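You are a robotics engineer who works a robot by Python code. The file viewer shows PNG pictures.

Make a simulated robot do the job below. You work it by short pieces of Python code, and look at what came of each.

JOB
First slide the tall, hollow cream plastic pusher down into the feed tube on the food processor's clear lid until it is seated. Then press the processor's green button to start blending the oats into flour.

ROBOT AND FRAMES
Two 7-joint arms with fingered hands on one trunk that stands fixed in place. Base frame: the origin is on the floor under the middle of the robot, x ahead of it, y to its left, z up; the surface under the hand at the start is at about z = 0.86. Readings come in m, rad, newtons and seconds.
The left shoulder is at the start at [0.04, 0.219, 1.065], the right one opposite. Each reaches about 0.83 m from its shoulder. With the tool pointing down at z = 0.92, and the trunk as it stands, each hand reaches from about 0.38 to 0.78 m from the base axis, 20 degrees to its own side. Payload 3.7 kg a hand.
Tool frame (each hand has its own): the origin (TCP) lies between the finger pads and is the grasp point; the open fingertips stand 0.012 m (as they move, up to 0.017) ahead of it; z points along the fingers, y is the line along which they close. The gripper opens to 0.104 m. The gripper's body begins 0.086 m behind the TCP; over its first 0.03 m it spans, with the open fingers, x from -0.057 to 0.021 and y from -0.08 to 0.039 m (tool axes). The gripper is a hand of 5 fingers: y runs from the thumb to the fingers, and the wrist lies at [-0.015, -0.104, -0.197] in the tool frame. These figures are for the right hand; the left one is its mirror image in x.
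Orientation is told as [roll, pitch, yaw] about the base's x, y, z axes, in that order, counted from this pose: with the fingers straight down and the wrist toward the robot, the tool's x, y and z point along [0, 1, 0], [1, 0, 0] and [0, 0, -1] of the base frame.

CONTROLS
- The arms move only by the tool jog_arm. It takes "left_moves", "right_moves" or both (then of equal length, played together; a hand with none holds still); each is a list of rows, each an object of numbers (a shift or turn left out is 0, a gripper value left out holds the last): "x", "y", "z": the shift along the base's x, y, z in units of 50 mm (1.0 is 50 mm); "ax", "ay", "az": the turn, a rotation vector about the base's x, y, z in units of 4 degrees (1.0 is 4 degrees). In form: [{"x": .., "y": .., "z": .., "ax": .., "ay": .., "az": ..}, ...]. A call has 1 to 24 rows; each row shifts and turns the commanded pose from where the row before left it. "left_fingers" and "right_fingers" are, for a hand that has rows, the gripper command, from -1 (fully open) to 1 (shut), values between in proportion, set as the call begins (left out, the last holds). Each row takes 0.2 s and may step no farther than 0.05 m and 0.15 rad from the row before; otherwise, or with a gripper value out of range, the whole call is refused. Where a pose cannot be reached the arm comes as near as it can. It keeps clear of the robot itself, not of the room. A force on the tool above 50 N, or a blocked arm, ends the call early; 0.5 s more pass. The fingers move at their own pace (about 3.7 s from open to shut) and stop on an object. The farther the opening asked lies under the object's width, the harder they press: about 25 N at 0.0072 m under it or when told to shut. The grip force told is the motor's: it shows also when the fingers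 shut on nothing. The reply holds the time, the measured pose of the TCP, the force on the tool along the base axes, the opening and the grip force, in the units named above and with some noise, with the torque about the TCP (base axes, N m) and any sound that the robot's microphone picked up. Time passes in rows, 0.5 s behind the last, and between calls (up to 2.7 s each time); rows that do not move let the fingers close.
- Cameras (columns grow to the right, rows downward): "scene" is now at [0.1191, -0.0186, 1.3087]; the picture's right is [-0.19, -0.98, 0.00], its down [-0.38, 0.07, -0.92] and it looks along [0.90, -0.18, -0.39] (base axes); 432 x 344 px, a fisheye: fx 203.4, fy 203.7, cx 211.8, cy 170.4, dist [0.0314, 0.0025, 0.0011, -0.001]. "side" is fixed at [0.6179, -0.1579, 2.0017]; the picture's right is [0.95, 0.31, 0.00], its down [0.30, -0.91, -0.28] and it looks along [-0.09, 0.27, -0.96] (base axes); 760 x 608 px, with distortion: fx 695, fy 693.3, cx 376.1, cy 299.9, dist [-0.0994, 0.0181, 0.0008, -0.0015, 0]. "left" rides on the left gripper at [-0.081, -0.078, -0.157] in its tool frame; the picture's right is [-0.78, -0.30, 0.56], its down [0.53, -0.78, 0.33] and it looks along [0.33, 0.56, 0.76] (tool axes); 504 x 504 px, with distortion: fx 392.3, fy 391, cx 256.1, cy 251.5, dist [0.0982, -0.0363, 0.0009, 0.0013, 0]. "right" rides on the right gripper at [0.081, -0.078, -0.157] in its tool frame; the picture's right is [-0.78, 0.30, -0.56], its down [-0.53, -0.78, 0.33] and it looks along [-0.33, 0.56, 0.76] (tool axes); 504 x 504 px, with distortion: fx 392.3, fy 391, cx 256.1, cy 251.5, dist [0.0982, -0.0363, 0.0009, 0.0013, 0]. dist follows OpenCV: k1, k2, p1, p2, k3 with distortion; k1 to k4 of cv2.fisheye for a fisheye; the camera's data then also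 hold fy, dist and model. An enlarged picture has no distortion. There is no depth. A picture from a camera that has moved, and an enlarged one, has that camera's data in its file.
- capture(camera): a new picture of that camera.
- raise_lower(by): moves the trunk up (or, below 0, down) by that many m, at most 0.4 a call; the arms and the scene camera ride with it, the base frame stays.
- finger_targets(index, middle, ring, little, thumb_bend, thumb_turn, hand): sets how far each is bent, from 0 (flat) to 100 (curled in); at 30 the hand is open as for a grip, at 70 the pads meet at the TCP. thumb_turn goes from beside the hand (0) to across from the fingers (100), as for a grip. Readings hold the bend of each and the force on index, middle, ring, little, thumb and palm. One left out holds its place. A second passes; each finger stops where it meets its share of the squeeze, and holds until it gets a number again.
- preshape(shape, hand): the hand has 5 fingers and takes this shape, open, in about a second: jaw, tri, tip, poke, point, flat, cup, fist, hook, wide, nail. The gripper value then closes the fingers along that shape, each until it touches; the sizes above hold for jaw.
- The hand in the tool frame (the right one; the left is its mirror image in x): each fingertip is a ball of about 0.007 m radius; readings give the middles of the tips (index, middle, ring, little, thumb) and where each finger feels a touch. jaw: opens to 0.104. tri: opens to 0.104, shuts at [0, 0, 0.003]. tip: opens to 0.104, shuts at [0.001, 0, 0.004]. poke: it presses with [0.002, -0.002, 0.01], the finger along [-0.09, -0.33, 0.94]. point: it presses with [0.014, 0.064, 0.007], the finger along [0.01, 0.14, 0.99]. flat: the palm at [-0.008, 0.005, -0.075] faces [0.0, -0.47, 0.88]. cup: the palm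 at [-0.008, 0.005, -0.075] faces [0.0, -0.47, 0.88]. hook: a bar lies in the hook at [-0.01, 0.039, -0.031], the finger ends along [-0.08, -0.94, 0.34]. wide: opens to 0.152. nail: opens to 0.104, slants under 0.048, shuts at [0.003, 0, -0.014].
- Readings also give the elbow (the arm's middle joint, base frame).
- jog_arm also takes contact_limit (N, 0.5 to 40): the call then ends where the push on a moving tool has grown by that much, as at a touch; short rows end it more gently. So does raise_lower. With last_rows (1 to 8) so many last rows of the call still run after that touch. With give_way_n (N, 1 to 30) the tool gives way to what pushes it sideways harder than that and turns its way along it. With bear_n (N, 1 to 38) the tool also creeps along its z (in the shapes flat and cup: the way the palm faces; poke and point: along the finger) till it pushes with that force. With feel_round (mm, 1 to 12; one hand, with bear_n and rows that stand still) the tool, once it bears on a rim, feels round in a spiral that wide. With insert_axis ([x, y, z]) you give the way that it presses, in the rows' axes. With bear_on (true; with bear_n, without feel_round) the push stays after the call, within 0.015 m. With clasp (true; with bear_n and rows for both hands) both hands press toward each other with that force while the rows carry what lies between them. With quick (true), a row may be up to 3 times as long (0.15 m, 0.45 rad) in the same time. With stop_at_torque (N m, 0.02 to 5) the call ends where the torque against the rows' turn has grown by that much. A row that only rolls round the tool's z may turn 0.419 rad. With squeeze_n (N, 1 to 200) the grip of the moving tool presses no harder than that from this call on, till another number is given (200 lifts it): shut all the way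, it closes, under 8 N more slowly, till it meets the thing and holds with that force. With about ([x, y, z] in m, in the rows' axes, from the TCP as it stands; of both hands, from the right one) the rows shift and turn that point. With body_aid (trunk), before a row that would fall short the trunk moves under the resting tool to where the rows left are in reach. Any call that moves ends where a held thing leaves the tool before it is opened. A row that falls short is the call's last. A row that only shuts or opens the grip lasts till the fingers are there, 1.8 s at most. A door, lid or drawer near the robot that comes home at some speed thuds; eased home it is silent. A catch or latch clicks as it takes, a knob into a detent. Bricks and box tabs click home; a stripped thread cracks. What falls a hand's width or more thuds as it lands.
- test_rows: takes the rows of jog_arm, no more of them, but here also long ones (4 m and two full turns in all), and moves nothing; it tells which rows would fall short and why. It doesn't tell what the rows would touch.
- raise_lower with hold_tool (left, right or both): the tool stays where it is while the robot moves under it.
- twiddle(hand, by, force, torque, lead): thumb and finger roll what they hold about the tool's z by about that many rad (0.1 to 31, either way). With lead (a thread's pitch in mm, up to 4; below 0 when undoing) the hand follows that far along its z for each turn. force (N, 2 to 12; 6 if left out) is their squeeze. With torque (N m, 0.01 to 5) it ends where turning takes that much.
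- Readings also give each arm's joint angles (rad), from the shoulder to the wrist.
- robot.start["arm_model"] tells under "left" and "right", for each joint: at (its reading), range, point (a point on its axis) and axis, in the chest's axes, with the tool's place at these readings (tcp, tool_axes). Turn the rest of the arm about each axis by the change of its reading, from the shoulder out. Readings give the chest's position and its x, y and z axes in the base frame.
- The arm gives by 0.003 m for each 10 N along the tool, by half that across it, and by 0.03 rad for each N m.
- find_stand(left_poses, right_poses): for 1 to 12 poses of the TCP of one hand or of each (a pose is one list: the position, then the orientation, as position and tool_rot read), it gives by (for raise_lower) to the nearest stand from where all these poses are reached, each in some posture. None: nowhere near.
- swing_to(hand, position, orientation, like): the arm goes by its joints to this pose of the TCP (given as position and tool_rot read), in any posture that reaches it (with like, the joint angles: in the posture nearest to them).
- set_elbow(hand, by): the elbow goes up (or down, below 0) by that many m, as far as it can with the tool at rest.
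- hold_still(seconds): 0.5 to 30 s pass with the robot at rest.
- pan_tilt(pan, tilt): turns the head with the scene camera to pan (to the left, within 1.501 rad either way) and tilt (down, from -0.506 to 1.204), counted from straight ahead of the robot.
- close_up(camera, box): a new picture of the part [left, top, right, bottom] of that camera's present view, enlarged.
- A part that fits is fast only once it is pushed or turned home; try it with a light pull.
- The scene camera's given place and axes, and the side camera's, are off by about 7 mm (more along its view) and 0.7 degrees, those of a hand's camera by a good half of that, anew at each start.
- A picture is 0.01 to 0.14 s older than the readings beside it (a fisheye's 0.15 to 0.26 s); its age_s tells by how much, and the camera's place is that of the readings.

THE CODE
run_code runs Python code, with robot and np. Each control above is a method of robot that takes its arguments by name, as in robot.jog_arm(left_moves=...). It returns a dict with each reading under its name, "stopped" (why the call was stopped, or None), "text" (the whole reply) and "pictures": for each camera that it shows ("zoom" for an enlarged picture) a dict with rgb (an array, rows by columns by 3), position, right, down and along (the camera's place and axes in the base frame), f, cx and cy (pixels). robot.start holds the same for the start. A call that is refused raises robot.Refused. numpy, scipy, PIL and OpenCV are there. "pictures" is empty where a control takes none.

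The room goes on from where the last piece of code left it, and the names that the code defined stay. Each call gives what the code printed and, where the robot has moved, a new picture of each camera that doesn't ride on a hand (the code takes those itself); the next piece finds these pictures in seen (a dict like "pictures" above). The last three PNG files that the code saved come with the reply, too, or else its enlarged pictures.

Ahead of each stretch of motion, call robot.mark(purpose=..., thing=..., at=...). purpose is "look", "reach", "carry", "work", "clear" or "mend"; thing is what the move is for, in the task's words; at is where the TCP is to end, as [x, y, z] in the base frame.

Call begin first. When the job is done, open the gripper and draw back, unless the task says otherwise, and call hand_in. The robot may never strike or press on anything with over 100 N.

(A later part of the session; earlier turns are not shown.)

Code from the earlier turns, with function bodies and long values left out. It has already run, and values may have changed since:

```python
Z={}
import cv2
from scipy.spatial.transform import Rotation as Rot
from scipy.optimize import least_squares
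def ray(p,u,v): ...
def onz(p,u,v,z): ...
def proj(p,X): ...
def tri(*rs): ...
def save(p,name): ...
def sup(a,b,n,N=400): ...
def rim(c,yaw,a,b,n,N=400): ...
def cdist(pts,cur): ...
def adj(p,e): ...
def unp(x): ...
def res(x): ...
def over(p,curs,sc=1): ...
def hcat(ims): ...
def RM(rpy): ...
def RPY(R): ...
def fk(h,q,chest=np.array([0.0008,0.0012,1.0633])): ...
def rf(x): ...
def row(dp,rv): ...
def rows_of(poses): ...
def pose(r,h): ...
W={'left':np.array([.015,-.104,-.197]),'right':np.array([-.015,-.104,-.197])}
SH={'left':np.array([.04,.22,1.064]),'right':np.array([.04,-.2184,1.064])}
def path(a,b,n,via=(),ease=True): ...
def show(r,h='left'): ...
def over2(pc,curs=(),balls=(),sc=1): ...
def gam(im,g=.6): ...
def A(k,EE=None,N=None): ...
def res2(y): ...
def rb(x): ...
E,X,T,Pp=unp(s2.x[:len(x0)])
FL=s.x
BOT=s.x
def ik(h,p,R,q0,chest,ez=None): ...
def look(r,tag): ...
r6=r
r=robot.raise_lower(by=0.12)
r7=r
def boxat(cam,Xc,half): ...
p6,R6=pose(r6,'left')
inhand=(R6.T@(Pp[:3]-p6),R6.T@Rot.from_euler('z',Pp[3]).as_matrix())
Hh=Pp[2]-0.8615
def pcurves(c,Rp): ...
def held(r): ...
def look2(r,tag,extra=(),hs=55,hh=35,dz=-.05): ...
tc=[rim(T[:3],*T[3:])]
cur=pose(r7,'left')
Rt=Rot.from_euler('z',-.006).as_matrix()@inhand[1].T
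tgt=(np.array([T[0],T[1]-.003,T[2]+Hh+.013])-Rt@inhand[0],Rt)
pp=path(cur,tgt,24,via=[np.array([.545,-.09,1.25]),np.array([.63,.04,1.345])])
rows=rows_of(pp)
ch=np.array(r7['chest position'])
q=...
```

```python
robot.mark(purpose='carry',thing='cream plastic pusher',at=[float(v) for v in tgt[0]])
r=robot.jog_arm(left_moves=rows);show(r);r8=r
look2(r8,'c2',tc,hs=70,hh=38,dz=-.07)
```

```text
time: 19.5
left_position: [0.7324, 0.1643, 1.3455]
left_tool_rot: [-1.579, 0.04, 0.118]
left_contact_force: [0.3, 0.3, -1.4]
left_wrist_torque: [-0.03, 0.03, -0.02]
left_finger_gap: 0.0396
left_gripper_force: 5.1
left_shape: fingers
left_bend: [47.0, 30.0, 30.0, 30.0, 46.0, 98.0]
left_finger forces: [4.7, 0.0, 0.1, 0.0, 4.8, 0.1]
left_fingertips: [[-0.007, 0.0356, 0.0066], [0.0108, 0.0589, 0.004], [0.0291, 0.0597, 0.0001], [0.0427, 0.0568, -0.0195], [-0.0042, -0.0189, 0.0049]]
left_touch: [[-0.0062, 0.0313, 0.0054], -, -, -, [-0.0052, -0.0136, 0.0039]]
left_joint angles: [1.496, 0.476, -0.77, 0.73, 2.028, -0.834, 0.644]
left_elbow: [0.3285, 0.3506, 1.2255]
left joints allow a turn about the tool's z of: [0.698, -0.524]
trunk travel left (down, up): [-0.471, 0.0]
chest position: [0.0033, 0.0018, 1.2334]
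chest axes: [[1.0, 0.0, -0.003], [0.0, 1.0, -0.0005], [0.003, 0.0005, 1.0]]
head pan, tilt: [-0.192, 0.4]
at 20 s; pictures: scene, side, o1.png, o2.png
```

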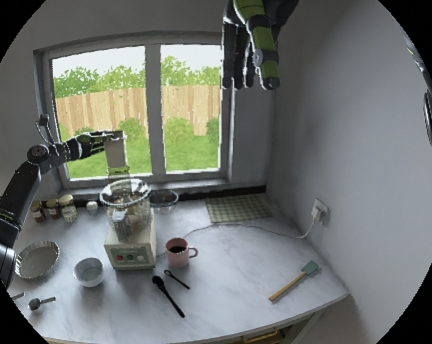

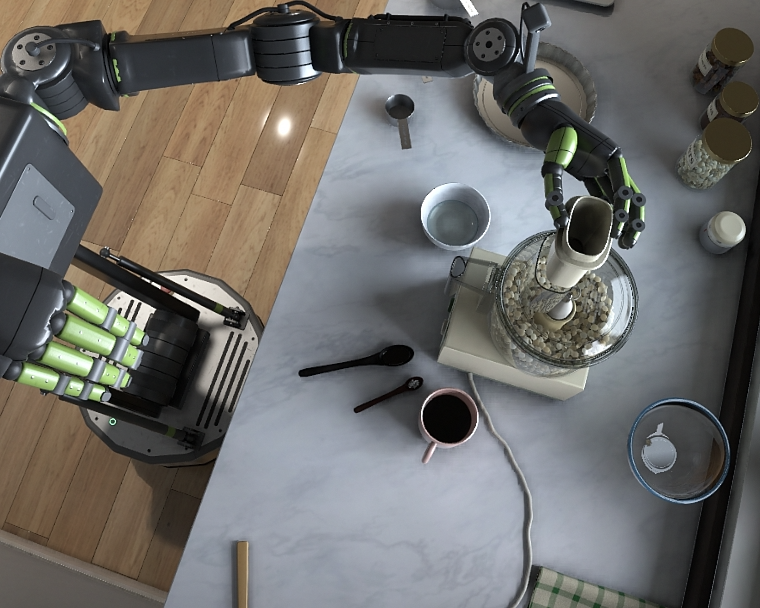

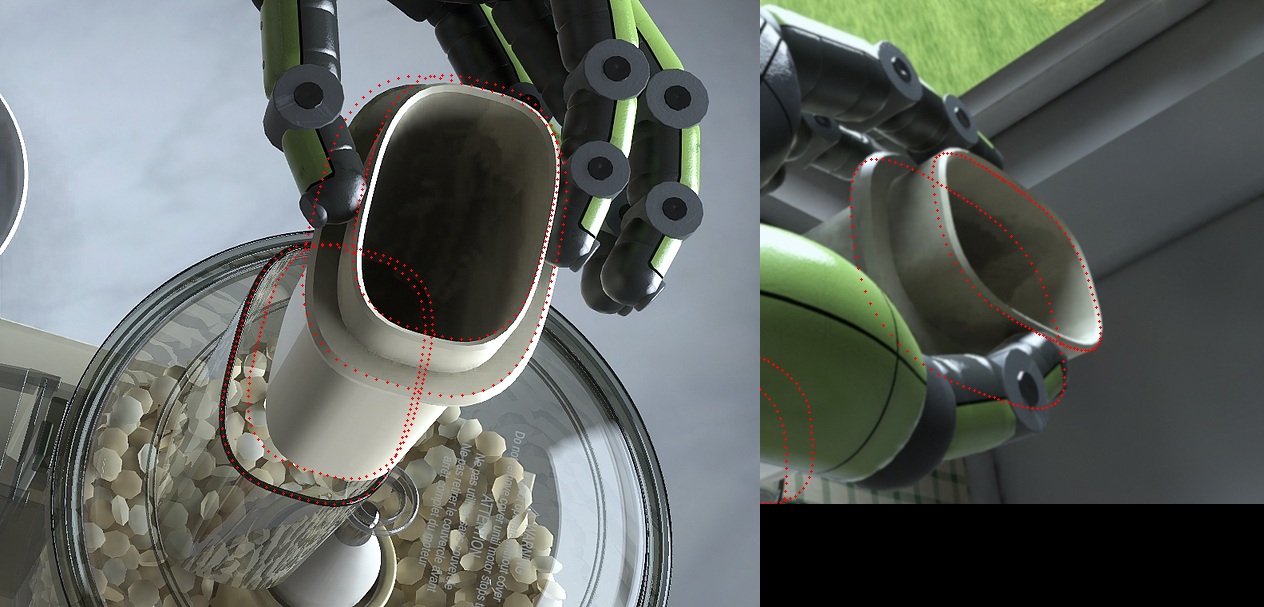

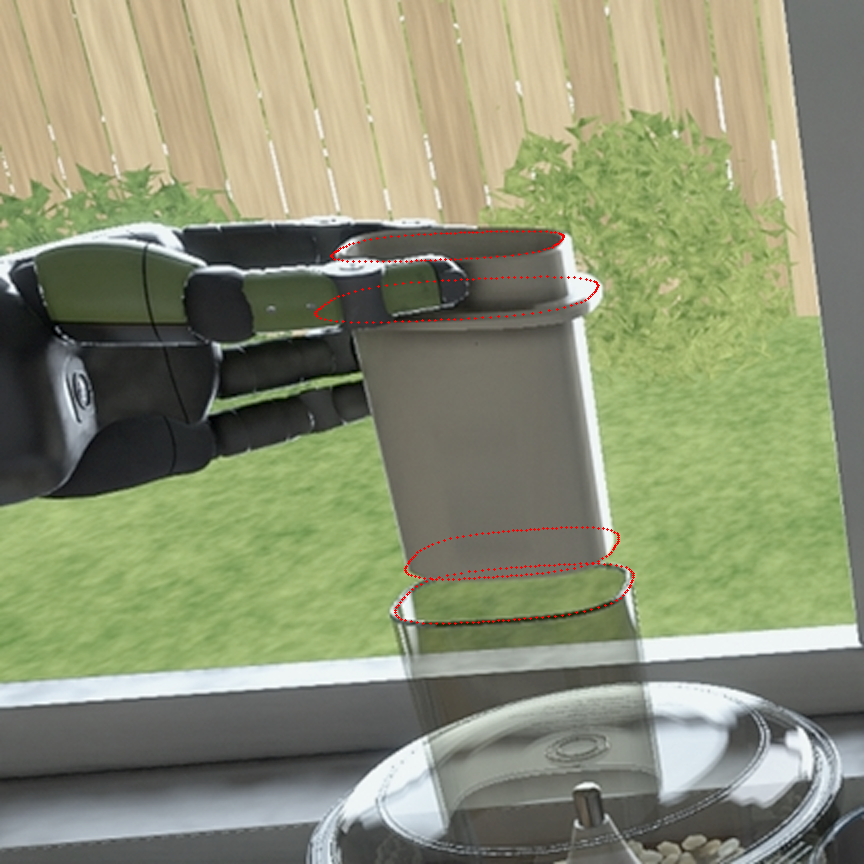

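```python
Z['s_c3']=boxat('side',T[:3]+[0,-.005,.055],52)
Z['h_c3']=boxat('scene',T[:3]+[0,0,.05],27)
Z['l_c3']=robot.capture(camera='left')['pictures']['left']
save(cv2.resize(Z['s_c3']['rgb'],None,fx=1.5,fy=1.5,interpolation=cv2.INTER_CUBIC),'o1.png')
save(cv2.resize(Z['h_c3']['rgb'],None,fx=2,fy=2,interpolation=cv2.INTER_CUBIC),'o2.png')
save(hcat([cv2.resize(gam(Z[k]['rgb'],.8),None,fx=1.5,fy=1.5,interpolation=cv2.INTER_CUBIC) for k in('l_c2','l_c3')]),'o3.png')
```

```text
at 20 s; pictures: o1.png, o2.png, o3.png
```

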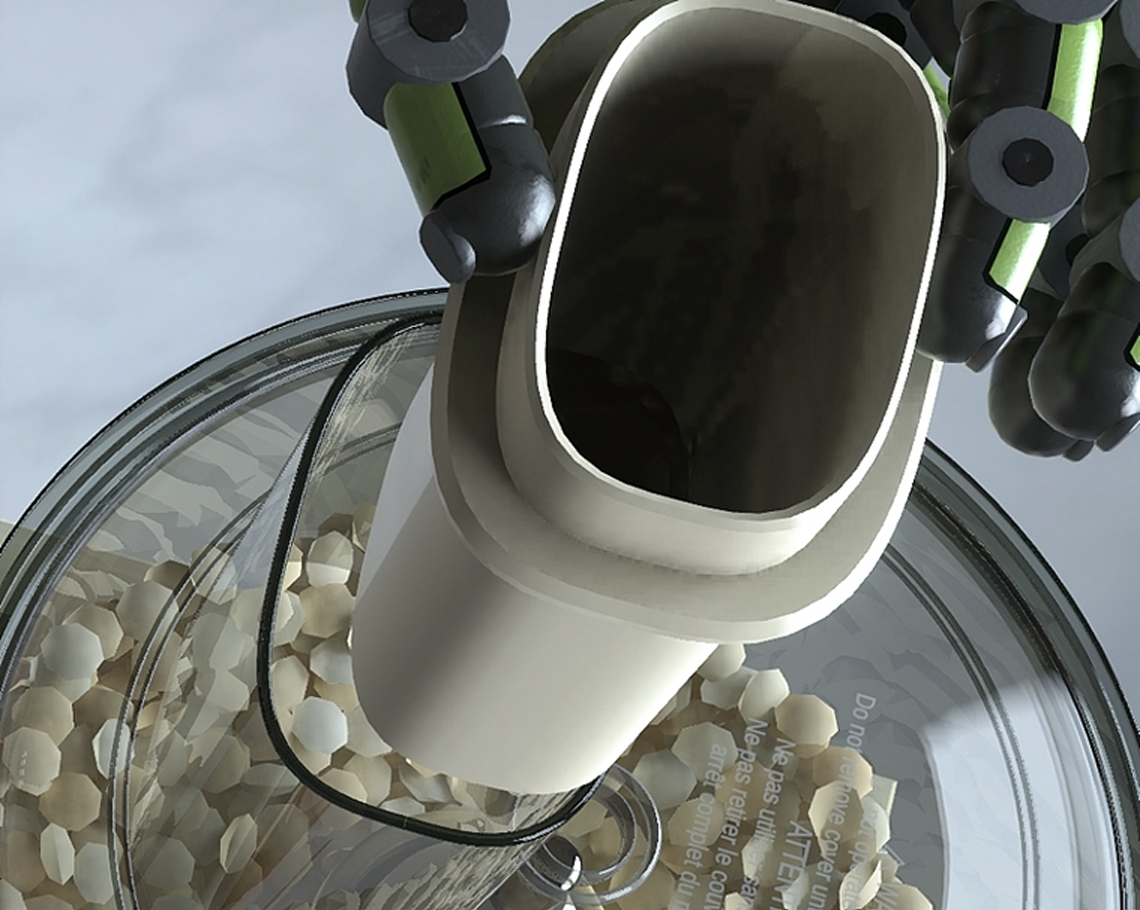

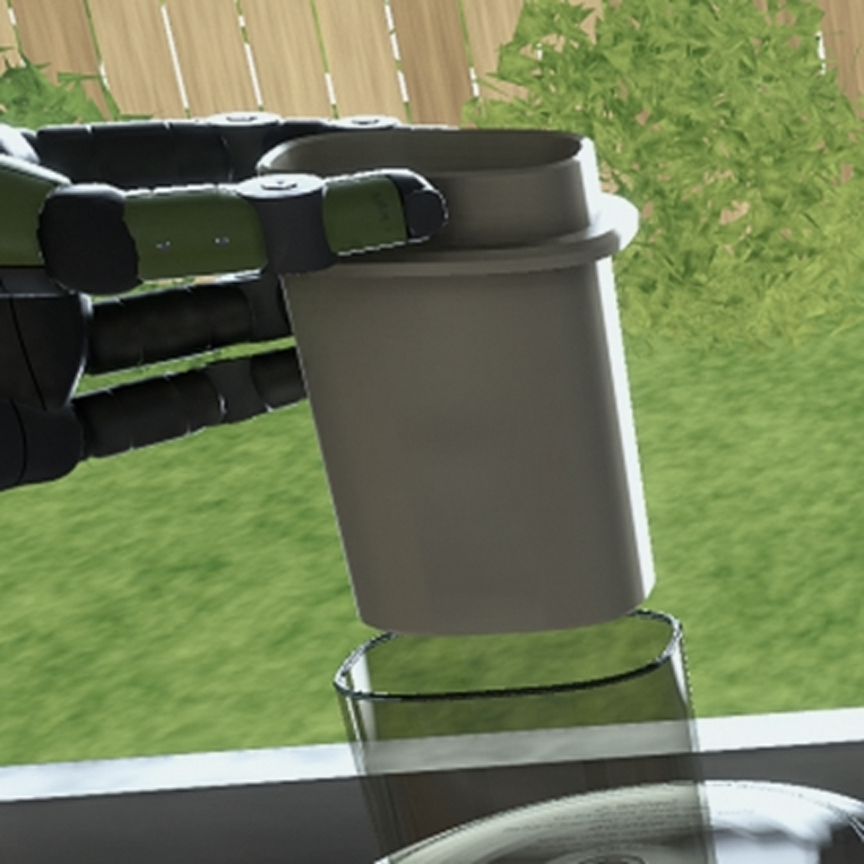

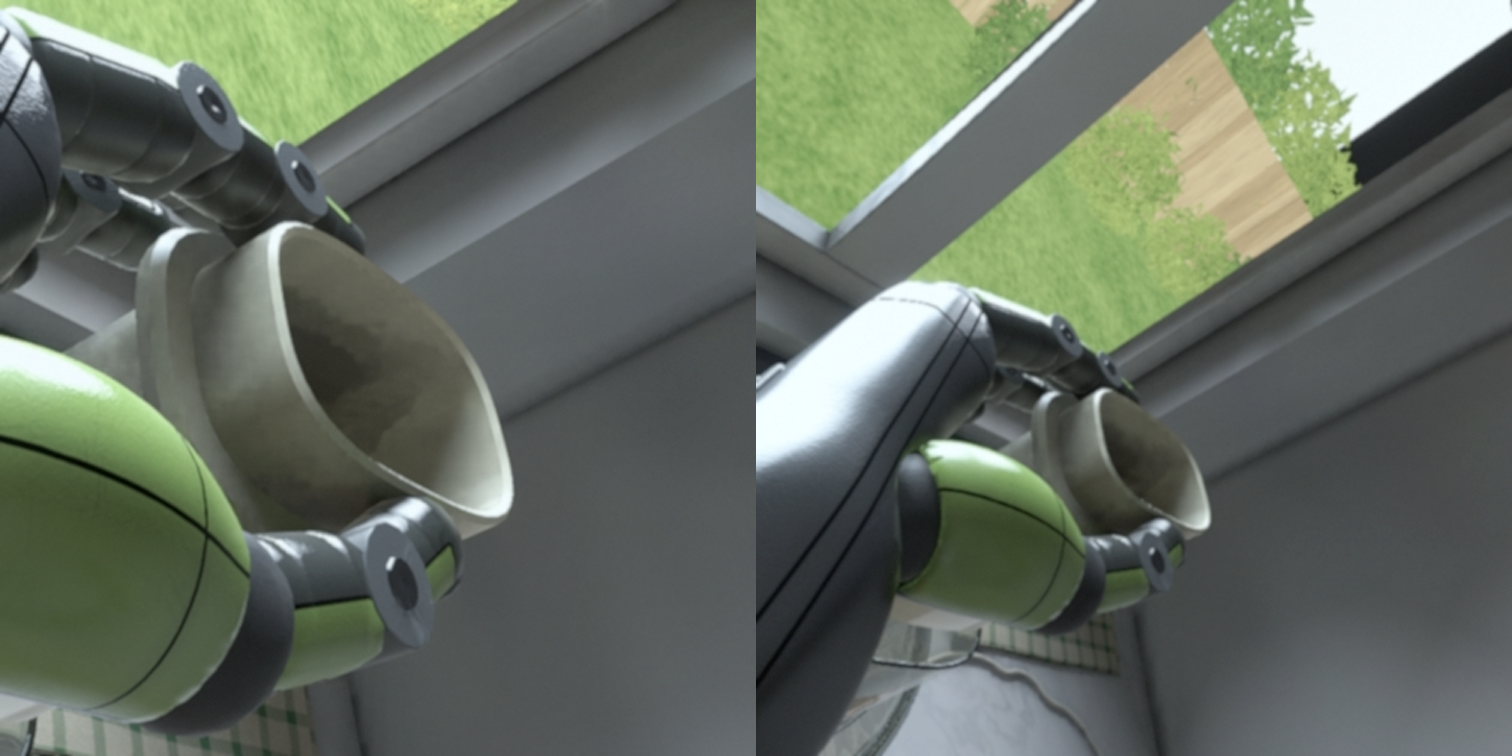

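```python
def sc(L,s): return [((u+.5)/s-.5,(v+.5)/s-.5) for u,v in L]
oTop={'s_c3':sc([(640,20),(600,80),(565,185),(540,290),(535,370),(550,435),(600,485),(680,513),(760,520),(820,508),(870,460),(908,370),(935,260),(946,160),(930,85),(880,35)],1.5),
'h_c3':sc([(257,168),(280,146),(340,133),(440,127),(540,128),(585,135),(594,148),(560,166),(480,174)],2),
'l_c2':sc([(290,222),(268,240),(270,300),(287,370),(325,430),(380,478),(450,512),(495,522),(513,495),(500,425),(470,355),(420,300),(360,254)],1.5)}
oBot={'s_c3':sc([(352,635),(355,685),(375,730),(415,762),(480,785),(540,795),(580,787)],1.5),
'h_c3':sc([(360,620),(380,631),(440,635),(520,633),(590,625),(635,609),(653,588)],2)}
oTube={'s_c3':sc([(420,318),(365,350),(320,425),(290,520),(268,620),(265,700),(285,755),(335,798),(410,826),(490,840),(550,826),(590,788)],1.5),
'h_c3':sc([(385,636),(352,658),(338,683),(360,695),(440,696),(530,690),(610,679),(660,660),(680,630),(665,616)],2)}
c0,Rp0=held(r8)
def rr_(x,ret=False):
    c=c0+x[:3];Rp=Rot.from_rotvec(x[3:6]).as_matrix()@Rp0
    top=sup(*Pp[4:])@Rp.T+c;bot=(sup(x[6],x[7],3)+[0,0,-x[8]])@Rp.T+c
    C={'s_c3':A('s_c3'),'h_c3':adj(A('h_c3'),np.r_[x[9:11],0,0,0,0]),'l_c2':adj(A('l_c2'),np.r_[x[11:14],0,0,0])}
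    if ret: return c,Rp,C,top,bot
    r=list(x[9:14]/.001)+[(x[6]-.022)/.0005,(x[7]-.033)/.0005,(x[8]-.107)/.002]
    for O,cur in((oTop,top),(oBot,bot),(oTube,tc[0])):
        for k,v in O.items(): r+=list(cdist(v,proj(C[k],cur))/1.2)
    return np.array(r)
s=least_squares(rr_,np.r_[np.zeros(6),.022,.033,.107,np.zeros(5)],x_scale='jac')
c,Rp,C,top,bot=rr_(s.x,True);print(s.x,s.cost,len(s.fun));Hp=s.x[8]
print('top',c-T[:3],'bottom',c-Rp[:,2]*Hp-T[:3],'rpy deg',Rot.from_matrix(Rp).as_euler('xyz',degrees=True),'tube yaw',np.degrees(T[3]))
save(hcat([over(C[k],[top,bot,tc[0]]) for k in C]),'o1.png')
Z['l_c4']=robot.close_up(camera='left',box=[50,370,180,500])['pictures']['zoom']
save(over(adj(A('l_c4'),np.r_[s.x[11:14],0,0,0]),[bot,tc[0]],2),'o2.png')
```

```text
[ 0.0009 -0.0019  0.      0.019  -0.0288  0.0076  0.0213  0.0322  0.1091
  0.0008 -0.0001  0.0002  0.0008  0.0024] 60.6247545715214 82
top [ 0.002  -0.0026  0.1212] bottom [ 0.0053 -0.0011  0.0121] rpy deg [ 0.7554 -1.7475  0.1828] tube yaw -0.5465743604815415
at 20 s; pictures: o1.png, o2.png
```

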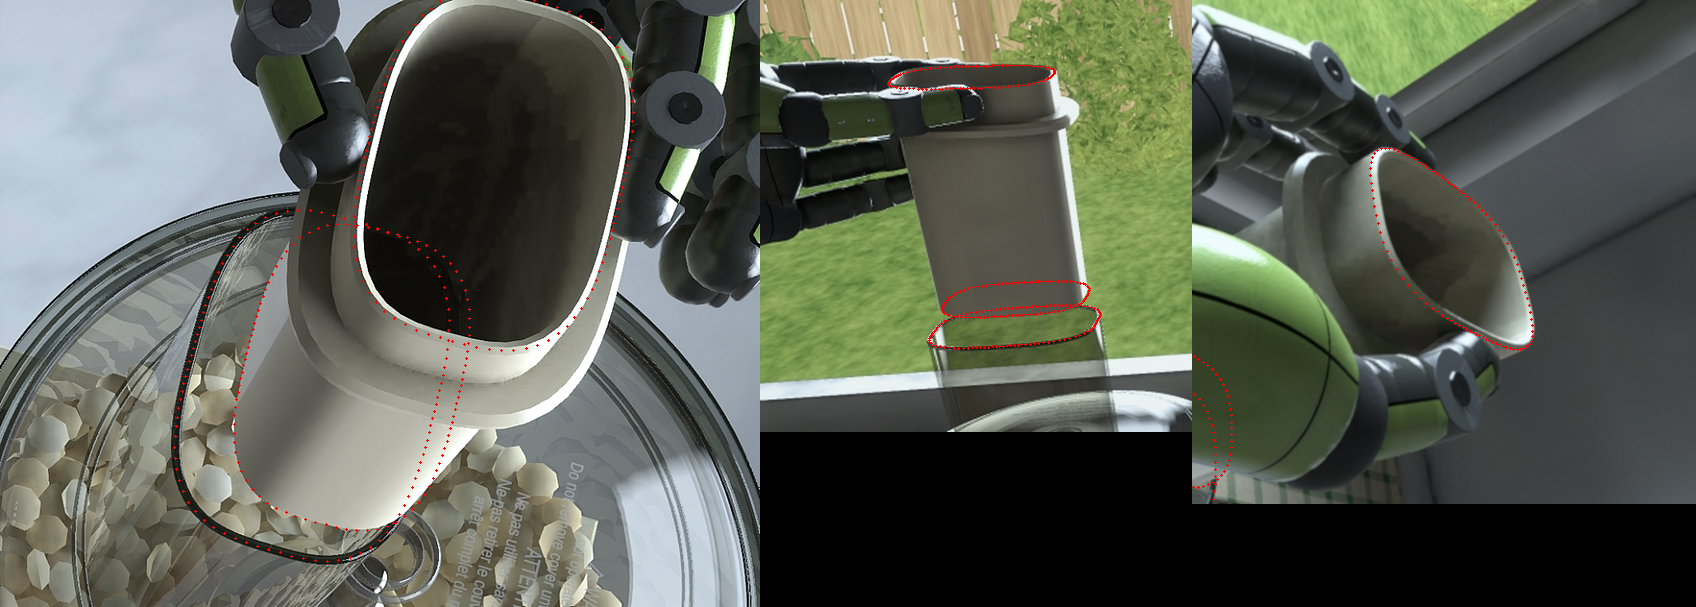

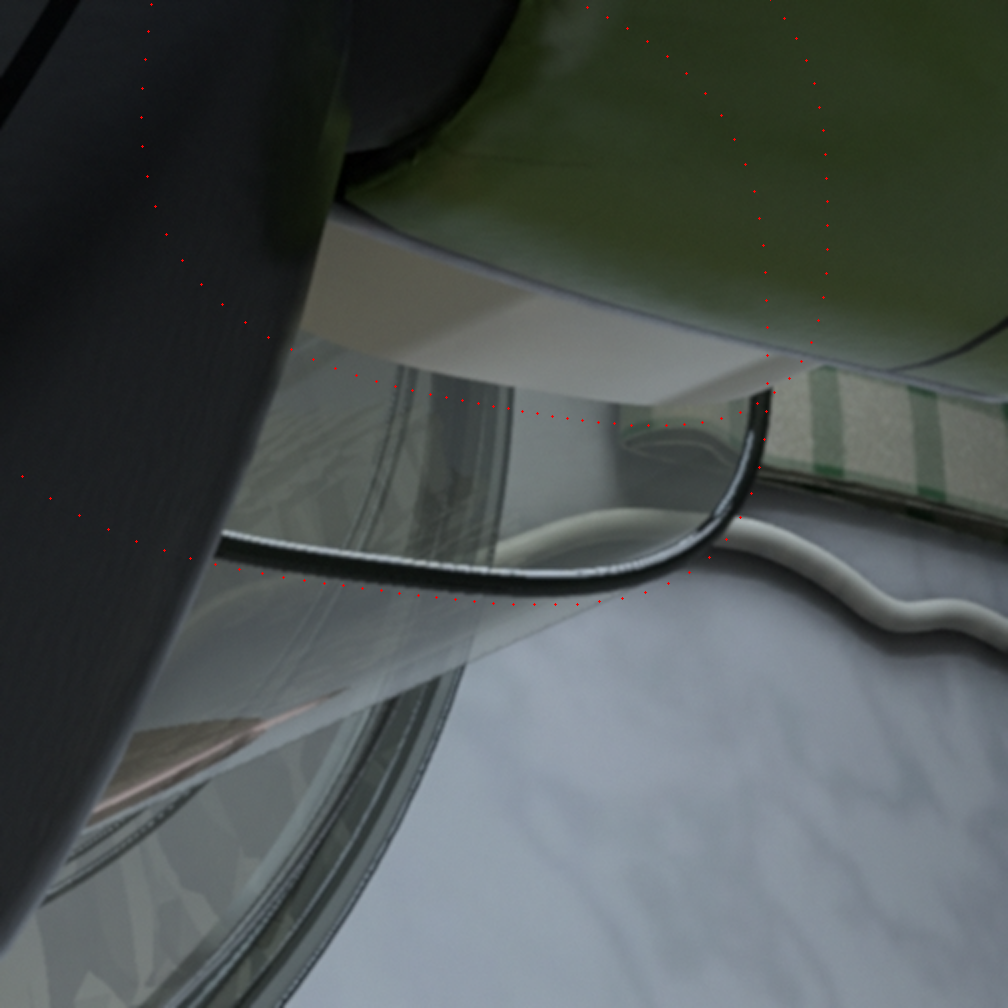

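```python
p8,R8=pose(r8,'left')
inhand=(R8.T@(c-p8),R8.T@Rp)
Rt=Rot.from_euler('z',-.006).as_matrix()@inhand[1].T
def at_h(h): return (np.array([T[0],T[1],T[2]+Hp+h])-Rt@inhand[0],Rt)
pp=path((p8,R8),at_h(.006),4)+path(at_h(.006),at_h(-.022),7,ease=False)[1:]
rows=rows_of(pp)
print(robot.test_rows(left_moves=rows+rows_of([at_h(-.022),at_h(-.095)]))['text'])
robot.mark(purpose='carry',thing='cream plastic pusher',at=[float(v) for v in pp[-1][0]])
r=robot.jog_arm(left_moves=rows,contact_limit=3);show(r);r9=r
look2(r9,'i1',tc,hs=60,hh=30,dz=-.06)
```

```text
every row is in reach
left fingertips at the last pose, as now bent (base frame): [[0.766, 0.163, 1.243], [0.787, 0.168, 1.223], [0.787, 0.171, 1.206], [0.781, 0.189, 1.191], [0.711, 0.159, 1.244]]
time: 22.9
left_position: [0.7292, 0.1647, 1.3112]
left_tool_rot: [-1.586, 0.07, 0.107]
left_contact_force: [0.0, 0.5, -0.7]
left_wrist_torque: [0.0, 0.06, -0.01]
left_finger_gap: 0.0396
left_gripper_force: 5.2
left_shape: fingers
left_bend: [47.0, 30.0, 30.0, 30.0, 46.0, 98.0]
left_finger forces: [4.9, 0.0, 0.0, 0.1, 4.8, 0.1]
left_fingertips: [[-0.007, 0.0356, 0.0066], [0.0108, 0.0589, 0.004], [0.0291, 0.0597, 0.0001], [0.0427, 0.0568, -0.0195], [-0.0042, -0.0189, 0.0049]]
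left_touch: [[-0.0064, 0.031, 0.005], -, -, -, [-0.0051, -0.0127, 0.0039]]
left_joint angles: [1.412, 0.499, -0.747, 0.792, 2.033, -0.822, 0.642]
left_elbow: [0.3228, 0.3555, 1.2024]
left joints allow a turn about the tool's z of: [0.698, -0.698]
trunk travel left (down, up): [-0.471, 0.0]
chest position: [0.0033, 0.0018, 1.2334]
chest axes: [[1.0, 0.0, -0.003], [0.0, 1.0, -0.0006], [0.003, 0.0006, 1.0]]
head pan, tilt: [-0.192, 0.4]
at 23 s; pictures: scene, side, o1.png, o2.png
```

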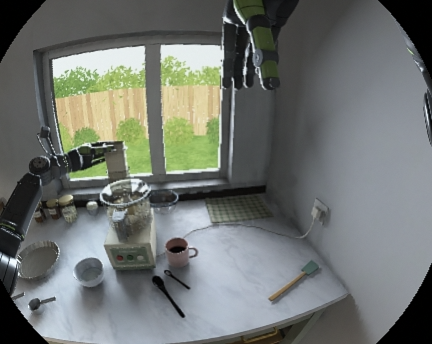

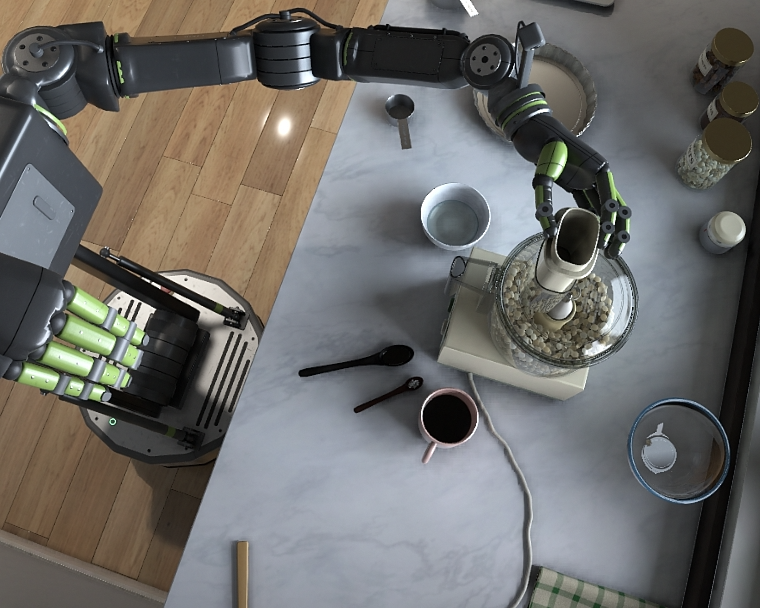

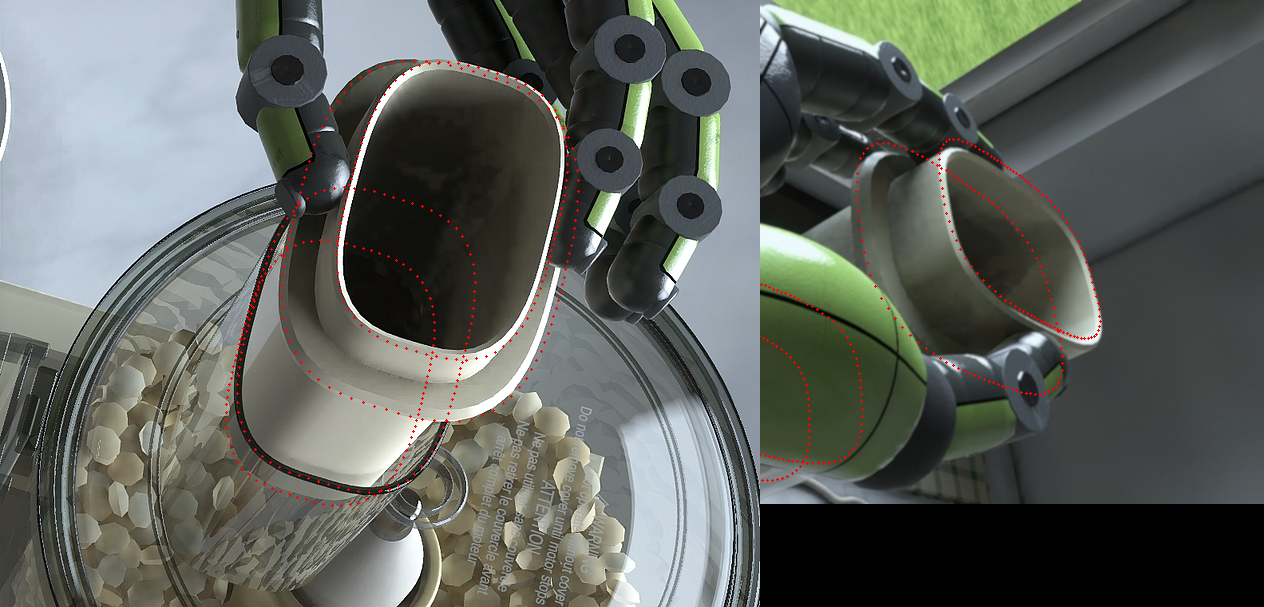

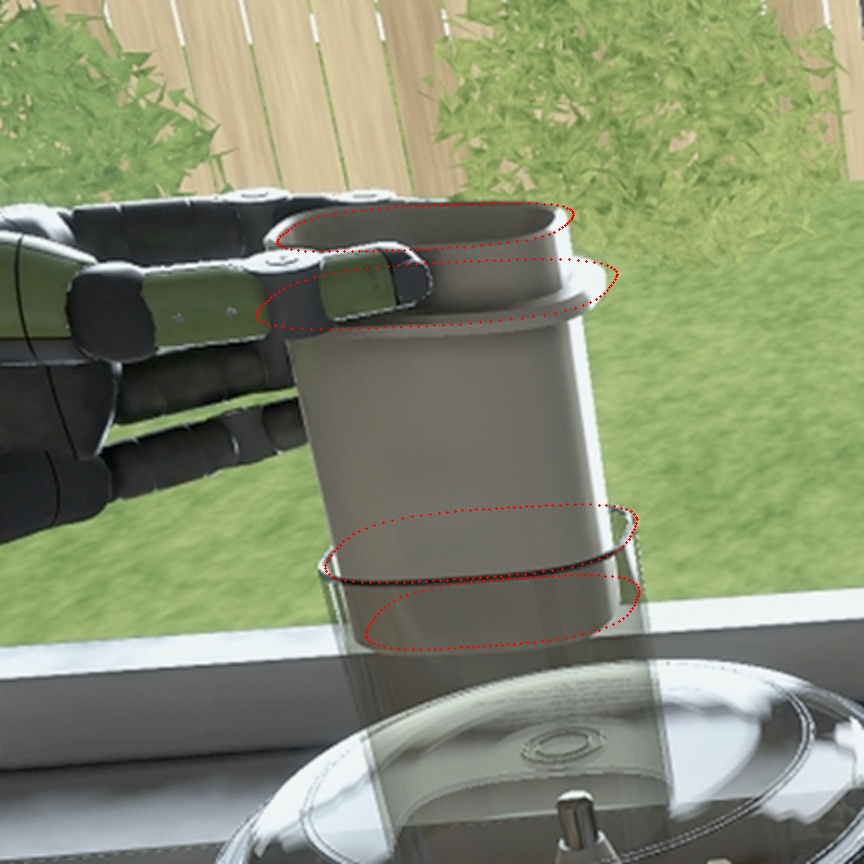

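```python
p9,R9=pose(r9,'left')
rows=[dict(z=-.1,y=-.001) for _ in range(14)]+[dict(z=-.04) for _ in range(8)]
robot.mark(purpose='work',thing='cream plastic pusher into the feed tube',at=[float(p9[0]),float(p9[1]-.0007),float(p9[2]-.08)])
r=robot.jog_arm(left_moves=rows,contact_limit=3.5);show(r);r10=r
look2(r10,'i2',tc,hs=60,hh=30,dz=-.05)
```

```text
time: 26.5
left_position: [0.7304, 0.1649, 1.2441]
left_tool_rot: [-1.584, 0.067, 0.106]
left_contact_force: [0.1, -0.1, -0.4]
left_wrist_torque: [-0.02, -0.01, -0.01]
left_finger_gap: 0.0397
left_gripper_force: 5.9
left_shape: fingers
left_bend: [46.0, 30.0, 30.0, 30.0, 47.0, 98.0]
left_finger forces: [5.6, 0.0, 0.0, 0.0, 5.2, 0.0]
left_fingertips: [[-0.0066, 0.0361, 0.0067], [0.0108, 0.0589, 0.004], [0.0291, 0.0597, 0.0001], [0.0427, 0.0568, -0.0195], [-0.0041, -0.0184, 0.0029]]
left_touch: [[-0.0066, 0.0319, 0.0052], -, -, -, [-0.0058, -0.0114, 0.0042]]
left_joint angles: [1.272, 0.504, -0.717, 0.82, 2.1, -0.78, 0.506]
left_elbow: [0.3161, 0.3585, 1.1648]
left joints allow a turn about the tool's z of: [0.698, -0.698]
trunk travel left (down, up): [-0.472, 0.0]
chest position: [0.0044, 0.0012, 1.233]
chest axes: [[1.0, 0.0, -0.0028], [0.0, 1.0, -0.0006], [0.0028, 0.0006, 1.0]]
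head pan, tilt: [-0.192, 0.4]
stopped in row 16 (left hand): the force on the tool changed by as much as was asked; the commanded pose now lies on the row's line, as far along as the tool got
at 27 s; pictures: scene, side, o1.png, o2.png
```

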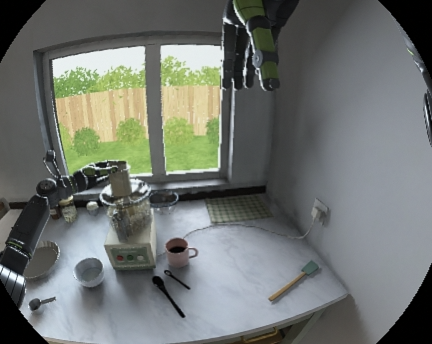

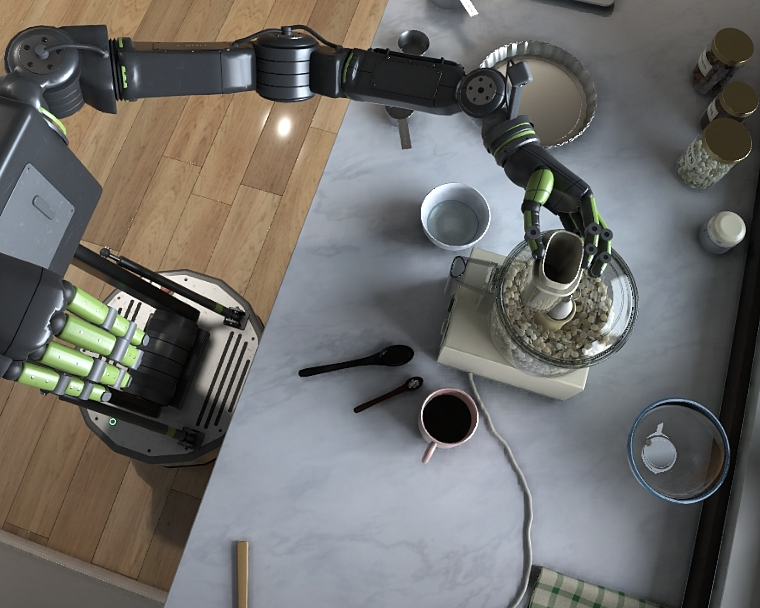

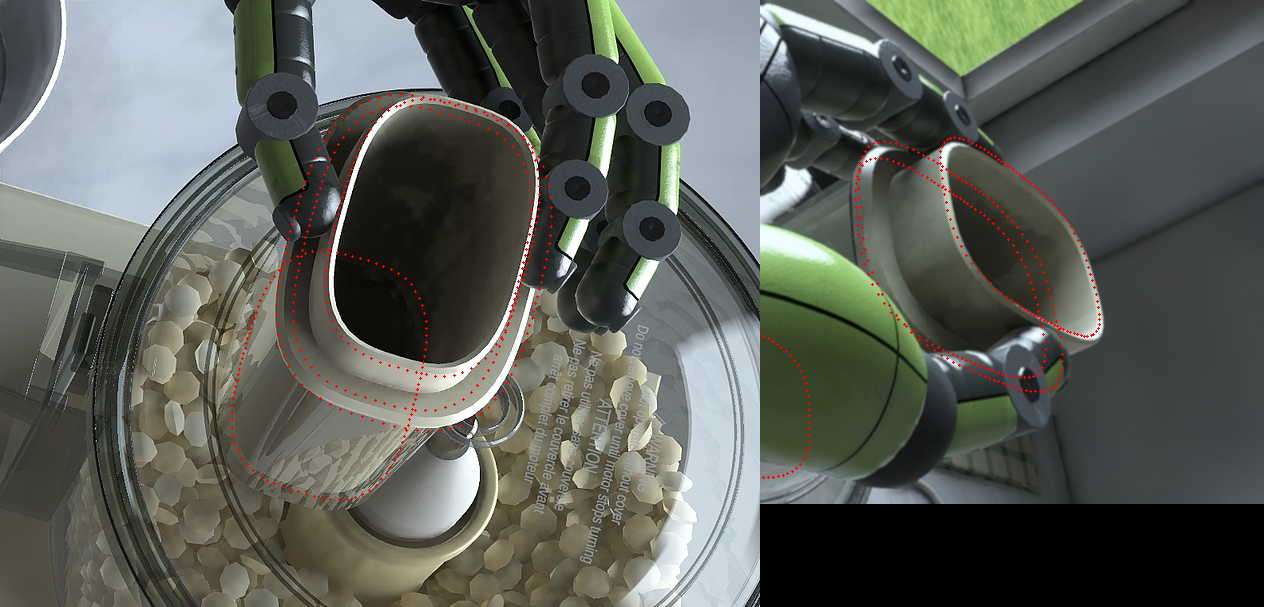

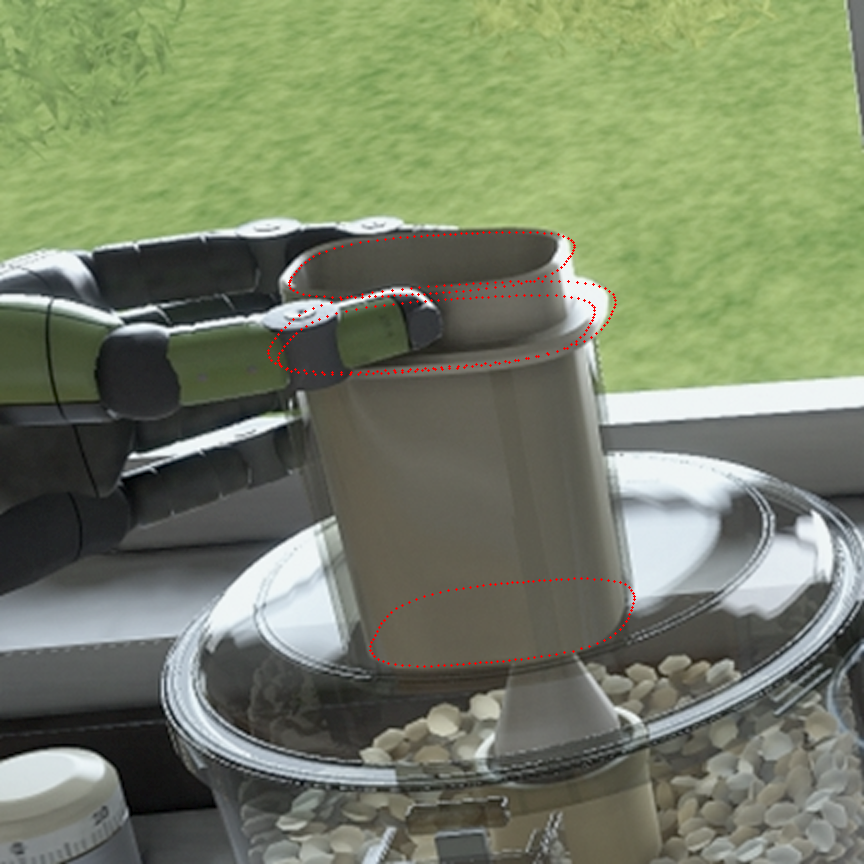

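```python
print('top over rim',held(r10)[0]-T[:3])
Z['h_i3']=boxat('scene',T[:3]+[0,0,0],18)
save(cv2.resize(gam(Z['h_i3']['rgb'],.8),None,fx=2,fy=2,interpolation=cv2.INTER_CUBIC),'o1.png')
Z['h_b2']=boxat('scene',X['green']+[0,0,.04],34)
Z['r_b2']=robot.close_up(camera='right',box=[0,70,130,200])['pictures']['zoom']
bt=[X['green'],X['red'],X['pulse']]
save(hcat([gam(over2(A(k),[],bt,2),.7) for k in('h_b2','r_b2')]),'o2.png')
print('handle top',tri(ray(A('s_but'),346,125),ray(A('l_but'),113,107)))
print('handle bottom front',tri(ray(A('s_but'),283,248),ray(A('l_but'),218,250)),tri(ray(A('h_but'),207,141),ray(A('l_but'),218,250),ray(A('r_but'),35,123)))
```

```text
top over rim [ 0.0002 -0.002   0.0196]
handle top (array([0.6288, 0.1614, 1.1192]), [0.0009302431470219434, 0.0009302431470220157])
handle bottom front (array([0.624 , 0.1589, 1.0192]), [0.005964652907900263, 0.005964652907900184]) (array([0.621 , 0.1624, 1.0281]), [0.0015151466049288147, 0.0012833188455629366, 0.0006897983647579573])
at 27 s; pictures: o1.png, o2.png
```

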